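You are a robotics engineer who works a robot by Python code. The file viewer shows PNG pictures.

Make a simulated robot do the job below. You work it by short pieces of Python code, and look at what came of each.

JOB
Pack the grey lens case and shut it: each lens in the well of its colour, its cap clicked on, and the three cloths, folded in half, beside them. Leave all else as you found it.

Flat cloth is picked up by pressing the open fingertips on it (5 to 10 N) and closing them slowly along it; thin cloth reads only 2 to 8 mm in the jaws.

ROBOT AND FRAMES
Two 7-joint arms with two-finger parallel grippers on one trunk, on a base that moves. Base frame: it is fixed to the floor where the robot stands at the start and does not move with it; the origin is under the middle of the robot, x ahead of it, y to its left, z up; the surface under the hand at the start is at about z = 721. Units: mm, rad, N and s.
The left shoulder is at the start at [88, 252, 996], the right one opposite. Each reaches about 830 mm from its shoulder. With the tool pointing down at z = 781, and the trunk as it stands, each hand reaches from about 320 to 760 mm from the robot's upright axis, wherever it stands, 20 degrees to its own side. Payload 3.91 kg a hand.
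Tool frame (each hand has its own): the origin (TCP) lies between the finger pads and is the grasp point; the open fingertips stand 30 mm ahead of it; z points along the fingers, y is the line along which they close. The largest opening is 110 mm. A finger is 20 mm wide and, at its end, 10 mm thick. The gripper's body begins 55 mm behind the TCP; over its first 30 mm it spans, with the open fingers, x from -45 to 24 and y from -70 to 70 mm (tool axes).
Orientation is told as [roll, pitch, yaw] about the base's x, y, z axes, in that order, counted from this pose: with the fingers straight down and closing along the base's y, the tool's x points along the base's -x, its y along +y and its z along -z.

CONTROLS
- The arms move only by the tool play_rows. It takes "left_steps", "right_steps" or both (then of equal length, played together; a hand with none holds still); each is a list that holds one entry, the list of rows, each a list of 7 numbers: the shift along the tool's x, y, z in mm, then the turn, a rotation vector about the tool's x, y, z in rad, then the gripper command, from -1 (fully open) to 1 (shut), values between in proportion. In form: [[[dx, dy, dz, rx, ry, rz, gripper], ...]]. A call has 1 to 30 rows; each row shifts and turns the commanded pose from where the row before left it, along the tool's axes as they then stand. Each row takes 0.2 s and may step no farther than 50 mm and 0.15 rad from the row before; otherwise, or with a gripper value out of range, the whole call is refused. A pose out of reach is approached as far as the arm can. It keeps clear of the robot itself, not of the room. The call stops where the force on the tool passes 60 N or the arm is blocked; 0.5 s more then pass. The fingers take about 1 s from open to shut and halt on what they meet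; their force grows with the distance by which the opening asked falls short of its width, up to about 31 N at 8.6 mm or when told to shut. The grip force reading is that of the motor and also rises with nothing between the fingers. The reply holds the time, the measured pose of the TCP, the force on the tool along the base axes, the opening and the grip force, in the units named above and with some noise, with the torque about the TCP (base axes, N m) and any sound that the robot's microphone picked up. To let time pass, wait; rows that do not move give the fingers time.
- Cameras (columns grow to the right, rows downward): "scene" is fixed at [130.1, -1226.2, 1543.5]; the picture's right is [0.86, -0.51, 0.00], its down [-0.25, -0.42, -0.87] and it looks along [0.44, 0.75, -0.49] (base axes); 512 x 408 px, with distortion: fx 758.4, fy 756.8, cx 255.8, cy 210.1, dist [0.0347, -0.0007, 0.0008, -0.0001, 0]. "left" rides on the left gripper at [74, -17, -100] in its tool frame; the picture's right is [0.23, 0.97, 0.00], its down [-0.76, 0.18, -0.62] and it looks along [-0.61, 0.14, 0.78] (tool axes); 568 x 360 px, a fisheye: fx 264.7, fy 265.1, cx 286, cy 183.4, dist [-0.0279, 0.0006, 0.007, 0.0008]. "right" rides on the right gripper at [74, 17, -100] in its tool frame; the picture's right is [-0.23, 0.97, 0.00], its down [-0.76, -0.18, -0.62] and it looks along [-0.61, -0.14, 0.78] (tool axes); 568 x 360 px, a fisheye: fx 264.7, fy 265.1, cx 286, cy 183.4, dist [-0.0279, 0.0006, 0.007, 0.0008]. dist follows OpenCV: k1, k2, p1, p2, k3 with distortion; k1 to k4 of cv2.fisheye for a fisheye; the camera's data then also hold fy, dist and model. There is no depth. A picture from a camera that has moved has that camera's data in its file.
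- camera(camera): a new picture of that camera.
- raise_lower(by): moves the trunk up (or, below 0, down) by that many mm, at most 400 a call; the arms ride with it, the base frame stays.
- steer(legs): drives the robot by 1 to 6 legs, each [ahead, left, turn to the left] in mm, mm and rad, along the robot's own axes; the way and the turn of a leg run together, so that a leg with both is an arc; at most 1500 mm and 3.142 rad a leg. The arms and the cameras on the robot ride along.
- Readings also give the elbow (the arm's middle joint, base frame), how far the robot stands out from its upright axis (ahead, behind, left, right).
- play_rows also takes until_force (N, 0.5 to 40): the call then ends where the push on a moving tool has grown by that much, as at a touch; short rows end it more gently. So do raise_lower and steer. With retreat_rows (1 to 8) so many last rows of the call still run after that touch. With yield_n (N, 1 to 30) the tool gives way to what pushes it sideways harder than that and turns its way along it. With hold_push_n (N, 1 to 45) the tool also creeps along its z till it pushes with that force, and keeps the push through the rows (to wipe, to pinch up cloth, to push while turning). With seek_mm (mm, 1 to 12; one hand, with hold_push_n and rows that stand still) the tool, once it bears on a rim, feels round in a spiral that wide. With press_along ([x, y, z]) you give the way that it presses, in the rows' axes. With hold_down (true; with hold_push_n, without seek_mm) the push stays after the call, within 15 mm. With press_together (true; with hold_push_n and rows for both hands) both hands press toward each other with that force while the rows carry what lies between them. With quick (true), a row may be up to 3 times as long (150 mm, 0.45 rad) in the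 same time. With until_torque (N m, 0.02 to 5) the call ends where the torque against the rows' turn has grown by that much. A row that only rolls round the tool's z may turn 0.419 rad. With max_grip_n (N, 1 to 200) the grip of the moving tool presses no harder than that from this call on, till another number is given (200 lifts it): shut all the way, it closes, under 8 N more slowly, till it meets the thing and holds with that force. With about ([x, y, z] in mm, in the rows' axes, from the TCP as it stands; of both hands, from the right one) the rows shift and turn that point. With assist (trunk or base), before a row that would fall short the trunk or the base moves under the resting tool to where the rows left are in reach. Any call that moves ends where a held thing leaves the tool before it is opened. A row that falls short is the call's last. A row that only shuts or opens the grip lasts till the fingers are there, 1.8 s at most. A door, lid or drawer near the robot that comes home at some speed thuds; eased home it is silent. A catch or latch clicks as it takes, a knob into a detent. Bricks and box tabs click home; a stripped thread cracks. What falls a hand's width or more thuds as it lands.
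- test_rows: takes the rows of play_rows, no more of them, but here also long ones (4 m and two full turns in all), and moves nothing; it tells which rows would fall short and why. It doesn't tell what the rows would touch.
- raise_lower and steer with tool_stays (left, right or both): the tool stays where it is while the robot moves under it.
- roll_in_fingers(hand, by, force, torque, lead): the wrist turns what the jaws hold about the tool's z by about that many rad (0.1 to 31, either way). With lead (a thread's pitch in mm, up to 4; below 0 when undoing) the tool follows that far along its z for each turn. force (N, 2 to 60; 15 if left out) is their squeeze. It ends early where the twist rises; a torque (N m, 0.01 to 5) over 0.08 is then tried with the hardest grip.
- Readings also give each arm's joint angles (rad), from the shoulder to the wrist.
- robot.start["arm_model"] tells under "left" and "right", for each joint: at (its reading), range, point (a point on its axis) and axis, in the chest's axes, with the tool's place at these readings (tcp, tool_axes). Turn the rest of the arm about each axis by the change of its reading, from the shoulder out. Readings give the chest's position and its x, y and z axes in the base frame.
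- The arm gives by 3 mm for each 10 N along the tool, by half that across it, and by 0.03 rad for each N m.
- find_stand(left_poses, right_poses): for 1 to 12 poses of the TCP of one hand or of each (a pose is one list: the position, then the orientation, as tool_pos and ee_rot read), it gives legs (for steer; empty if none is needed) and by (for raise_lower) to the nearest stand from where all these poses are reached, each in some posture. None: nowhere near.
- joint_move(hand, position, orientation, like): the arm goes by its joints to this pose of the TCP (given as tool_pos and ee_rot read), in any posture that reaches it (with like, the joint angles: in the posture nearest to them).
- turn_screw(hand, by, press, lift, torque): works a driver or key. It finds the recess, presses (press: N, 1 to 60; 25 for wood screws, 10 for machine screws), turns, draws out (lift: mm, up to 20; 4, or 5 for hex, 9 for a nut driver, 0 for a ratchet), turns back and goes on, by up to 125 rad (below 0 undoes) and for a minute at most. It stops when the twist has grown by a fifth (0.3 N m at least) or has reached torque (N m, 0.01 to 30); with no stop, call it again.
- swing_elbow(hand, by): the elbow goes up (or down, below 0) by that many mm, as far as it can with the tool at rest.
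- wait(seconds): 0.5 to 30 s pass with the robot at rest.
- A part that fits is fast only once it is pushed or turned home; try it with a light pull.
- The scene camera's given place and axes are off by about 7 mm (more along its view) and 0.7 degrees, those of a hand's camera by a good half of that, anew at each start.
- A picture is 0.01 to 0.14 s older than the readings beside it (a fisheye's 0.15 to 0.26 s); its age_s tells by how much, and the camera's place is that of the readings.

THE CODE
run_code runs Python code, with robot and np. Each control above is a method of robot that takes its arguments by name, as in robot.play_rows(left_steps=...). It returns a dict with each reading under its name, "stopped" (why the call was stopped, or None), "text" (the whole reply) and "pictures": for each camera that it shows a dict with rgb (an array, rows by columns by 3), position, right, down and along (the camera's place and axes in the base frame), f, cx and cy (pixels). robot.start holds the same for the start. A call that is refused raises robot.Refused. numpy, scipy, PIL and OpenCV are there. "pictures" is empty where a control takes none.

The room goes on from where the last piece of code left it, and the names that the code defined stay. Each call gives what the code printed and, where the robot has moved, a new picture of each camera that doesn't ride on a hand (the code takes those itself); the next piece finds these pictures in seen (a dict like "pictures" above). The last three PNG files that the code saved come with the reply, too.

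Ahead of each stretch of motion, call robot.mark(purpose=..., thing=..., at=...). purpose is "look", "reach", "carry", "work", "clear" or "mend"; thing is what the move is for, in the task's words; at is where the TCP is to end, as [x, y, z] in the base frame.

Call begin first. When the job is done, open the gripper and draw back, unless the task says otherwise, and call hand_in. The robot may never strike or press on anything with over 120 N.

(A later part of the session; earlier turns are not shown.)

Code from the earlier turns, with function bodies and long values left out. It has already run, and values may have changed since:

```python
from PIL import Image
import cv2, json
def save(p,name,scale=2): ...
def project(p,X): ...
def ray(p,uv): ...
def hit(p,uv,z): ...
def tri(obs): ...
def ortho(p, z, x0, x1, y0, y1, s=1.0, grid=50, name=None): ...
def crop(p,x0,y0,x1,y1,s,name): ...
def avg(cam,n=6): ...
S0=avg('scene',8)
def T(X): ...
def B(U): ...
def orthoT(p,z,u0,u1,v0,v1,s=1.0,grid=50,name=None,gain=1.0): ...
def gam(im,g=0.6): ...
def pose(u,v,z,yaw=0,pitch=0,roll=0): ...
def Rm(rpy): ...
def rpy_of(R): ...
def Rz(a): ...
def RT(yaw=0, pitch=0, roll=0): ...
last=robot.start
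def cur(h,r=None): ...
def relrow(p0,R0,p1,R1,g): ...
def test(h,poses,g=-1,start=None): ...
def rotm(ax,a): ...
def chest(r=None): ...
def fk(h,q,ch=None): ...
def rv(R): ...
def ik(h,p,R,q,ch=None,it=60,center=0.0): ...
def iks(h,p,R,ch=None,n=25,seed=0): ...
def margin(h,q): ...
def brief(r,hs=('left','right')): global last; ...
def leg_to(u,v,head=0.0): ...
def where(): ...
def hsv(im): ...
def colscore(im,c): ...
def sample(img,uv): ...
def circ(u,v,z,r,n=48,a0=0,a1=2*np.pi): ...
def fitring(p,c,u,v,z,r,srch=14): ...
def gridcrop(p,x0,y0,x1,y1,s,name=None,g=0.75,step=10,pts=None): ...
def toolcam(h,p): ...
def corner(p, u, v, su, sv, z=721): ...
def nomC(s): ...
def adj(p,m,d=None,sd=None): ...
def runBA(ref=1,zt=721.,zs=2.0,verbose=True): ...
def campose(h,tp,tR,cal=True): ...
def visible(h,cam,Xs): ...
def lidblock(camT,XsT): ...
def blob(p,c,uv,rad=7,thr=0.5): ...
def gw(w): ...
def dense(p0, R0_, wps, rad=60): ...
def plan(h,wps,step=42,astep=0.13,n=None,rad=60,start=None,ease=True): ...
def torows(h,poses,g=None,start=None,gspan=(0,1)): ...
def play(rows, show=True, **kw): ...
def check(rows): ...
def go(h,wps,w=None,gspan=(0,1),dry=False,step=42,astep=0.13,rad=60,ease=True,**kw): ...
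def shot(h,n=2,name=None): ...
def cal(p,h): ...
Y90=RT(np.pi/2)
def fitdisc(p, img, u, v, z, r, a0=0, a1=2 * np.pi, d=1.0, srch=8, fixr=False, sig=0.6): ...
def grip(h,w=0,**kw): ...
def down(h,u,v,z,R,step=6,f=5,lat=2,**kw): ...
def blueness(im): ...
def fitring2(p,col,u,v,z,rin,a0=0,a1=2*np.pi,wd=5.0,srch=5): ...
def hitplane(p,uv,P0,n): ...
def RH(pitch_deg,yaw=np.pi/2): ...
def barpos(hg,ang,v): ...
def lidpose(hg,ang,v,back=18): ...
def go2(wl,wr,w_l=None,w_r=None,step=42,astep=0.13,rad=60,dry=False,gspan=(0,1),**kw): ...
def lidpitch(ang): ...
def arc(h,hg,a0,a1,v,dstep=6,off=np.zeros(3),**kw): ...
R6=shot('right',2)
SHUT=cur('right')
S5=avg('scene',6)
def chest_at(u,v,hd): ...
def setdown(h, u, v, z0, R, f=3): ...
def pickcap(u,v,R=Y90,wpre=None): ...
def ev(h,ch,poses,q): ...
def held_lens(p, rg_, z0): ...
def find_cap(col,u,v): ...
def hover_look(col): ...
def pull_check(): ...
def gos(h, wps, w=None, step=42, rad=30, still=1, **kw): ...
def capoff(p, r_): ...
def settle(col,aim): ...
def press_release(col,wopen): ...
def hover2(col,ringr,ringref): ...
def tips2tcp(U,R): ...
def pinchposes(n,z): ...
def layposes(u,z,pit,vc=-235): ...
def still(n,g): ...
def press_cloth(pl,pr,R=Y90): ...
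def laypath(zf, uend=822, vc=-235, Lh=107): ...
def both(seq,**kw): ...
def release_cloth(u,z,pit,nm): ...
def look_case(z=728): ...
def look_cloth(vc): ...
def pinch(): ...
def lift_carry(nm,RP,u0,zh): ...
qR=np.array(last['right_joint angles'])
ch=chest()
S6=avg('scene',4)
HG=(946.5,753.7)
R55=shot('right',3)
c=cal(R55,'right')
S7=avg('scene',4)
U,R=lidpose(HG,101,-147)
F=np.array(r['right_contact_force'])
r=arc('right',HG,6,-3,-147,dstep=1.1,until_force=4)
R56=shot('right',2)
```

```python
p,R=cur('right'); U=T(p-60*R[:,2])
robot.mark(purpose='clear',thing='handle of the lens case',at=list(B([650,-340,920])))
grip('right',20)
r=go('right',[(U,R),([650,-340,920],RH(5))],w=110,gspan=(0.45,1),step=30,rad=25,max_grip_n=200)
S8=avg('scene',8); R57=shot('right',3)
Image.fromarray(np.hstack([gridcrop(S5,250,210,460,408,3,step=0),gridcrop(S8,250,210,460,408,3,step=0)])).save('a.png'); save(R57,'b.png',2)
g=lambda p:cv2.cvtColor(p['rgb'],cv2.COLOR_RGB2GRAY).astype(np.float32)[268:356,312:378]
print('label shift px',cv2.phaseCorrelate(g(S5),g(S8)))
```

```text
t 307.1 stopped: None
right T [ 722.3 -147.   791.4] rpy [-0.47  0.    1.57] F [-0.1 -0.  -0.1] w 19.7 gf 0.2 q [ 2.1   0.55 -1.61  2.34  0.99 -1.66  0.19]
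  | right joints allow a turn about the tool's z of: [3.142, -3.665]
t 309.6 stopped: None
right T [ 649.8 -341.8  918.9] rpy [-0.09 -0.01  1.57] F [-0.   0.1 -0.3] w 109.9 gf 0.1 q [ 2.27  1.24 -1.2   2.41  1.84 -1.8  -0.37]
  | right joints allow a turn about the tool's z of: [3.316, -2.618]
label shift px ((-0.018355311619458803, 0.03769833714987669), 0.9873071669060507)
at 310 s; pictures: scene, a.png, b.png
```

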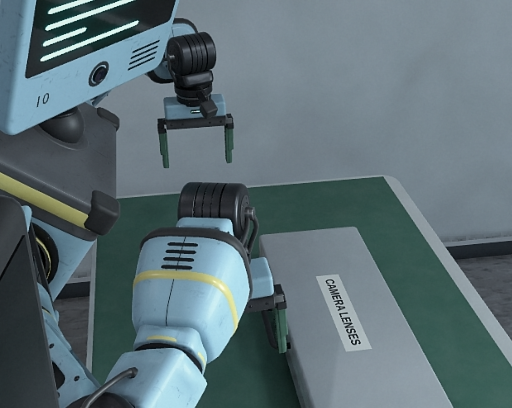

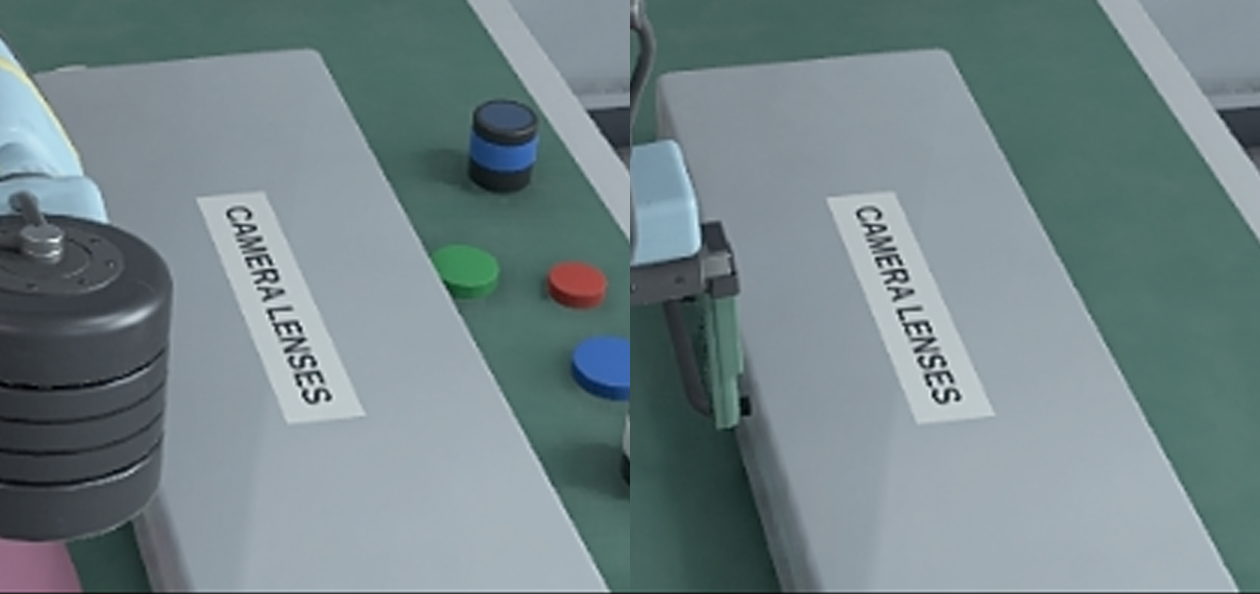

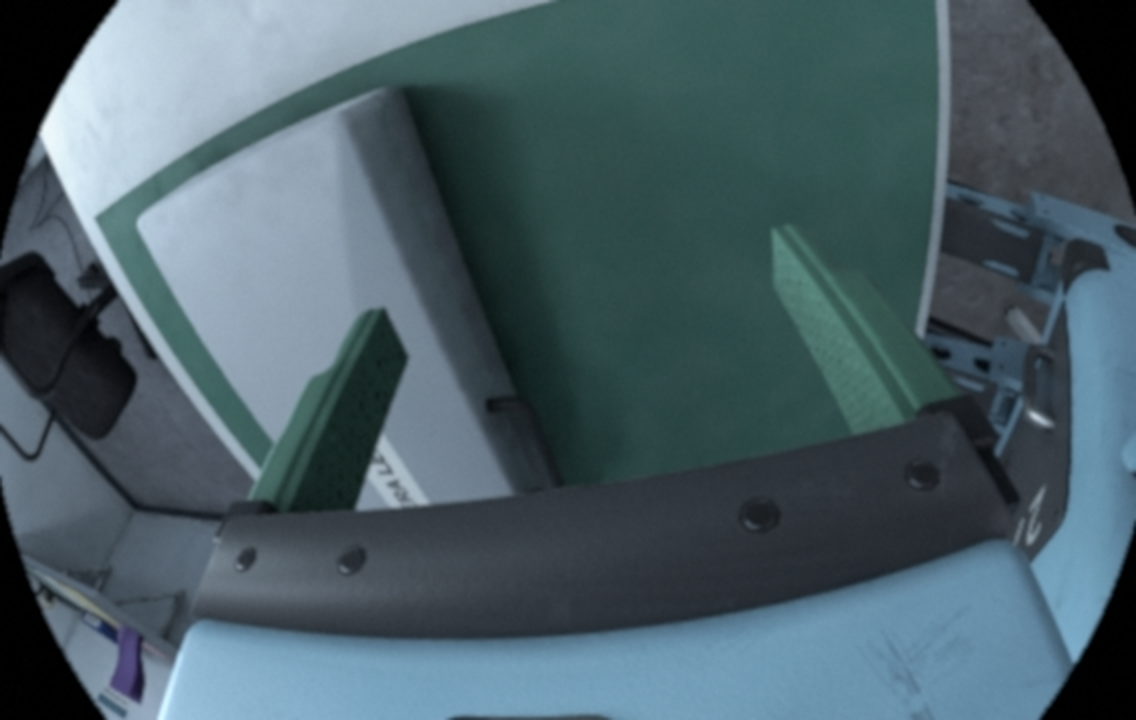

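Request:
hand_in()

```text
Handed in.
```

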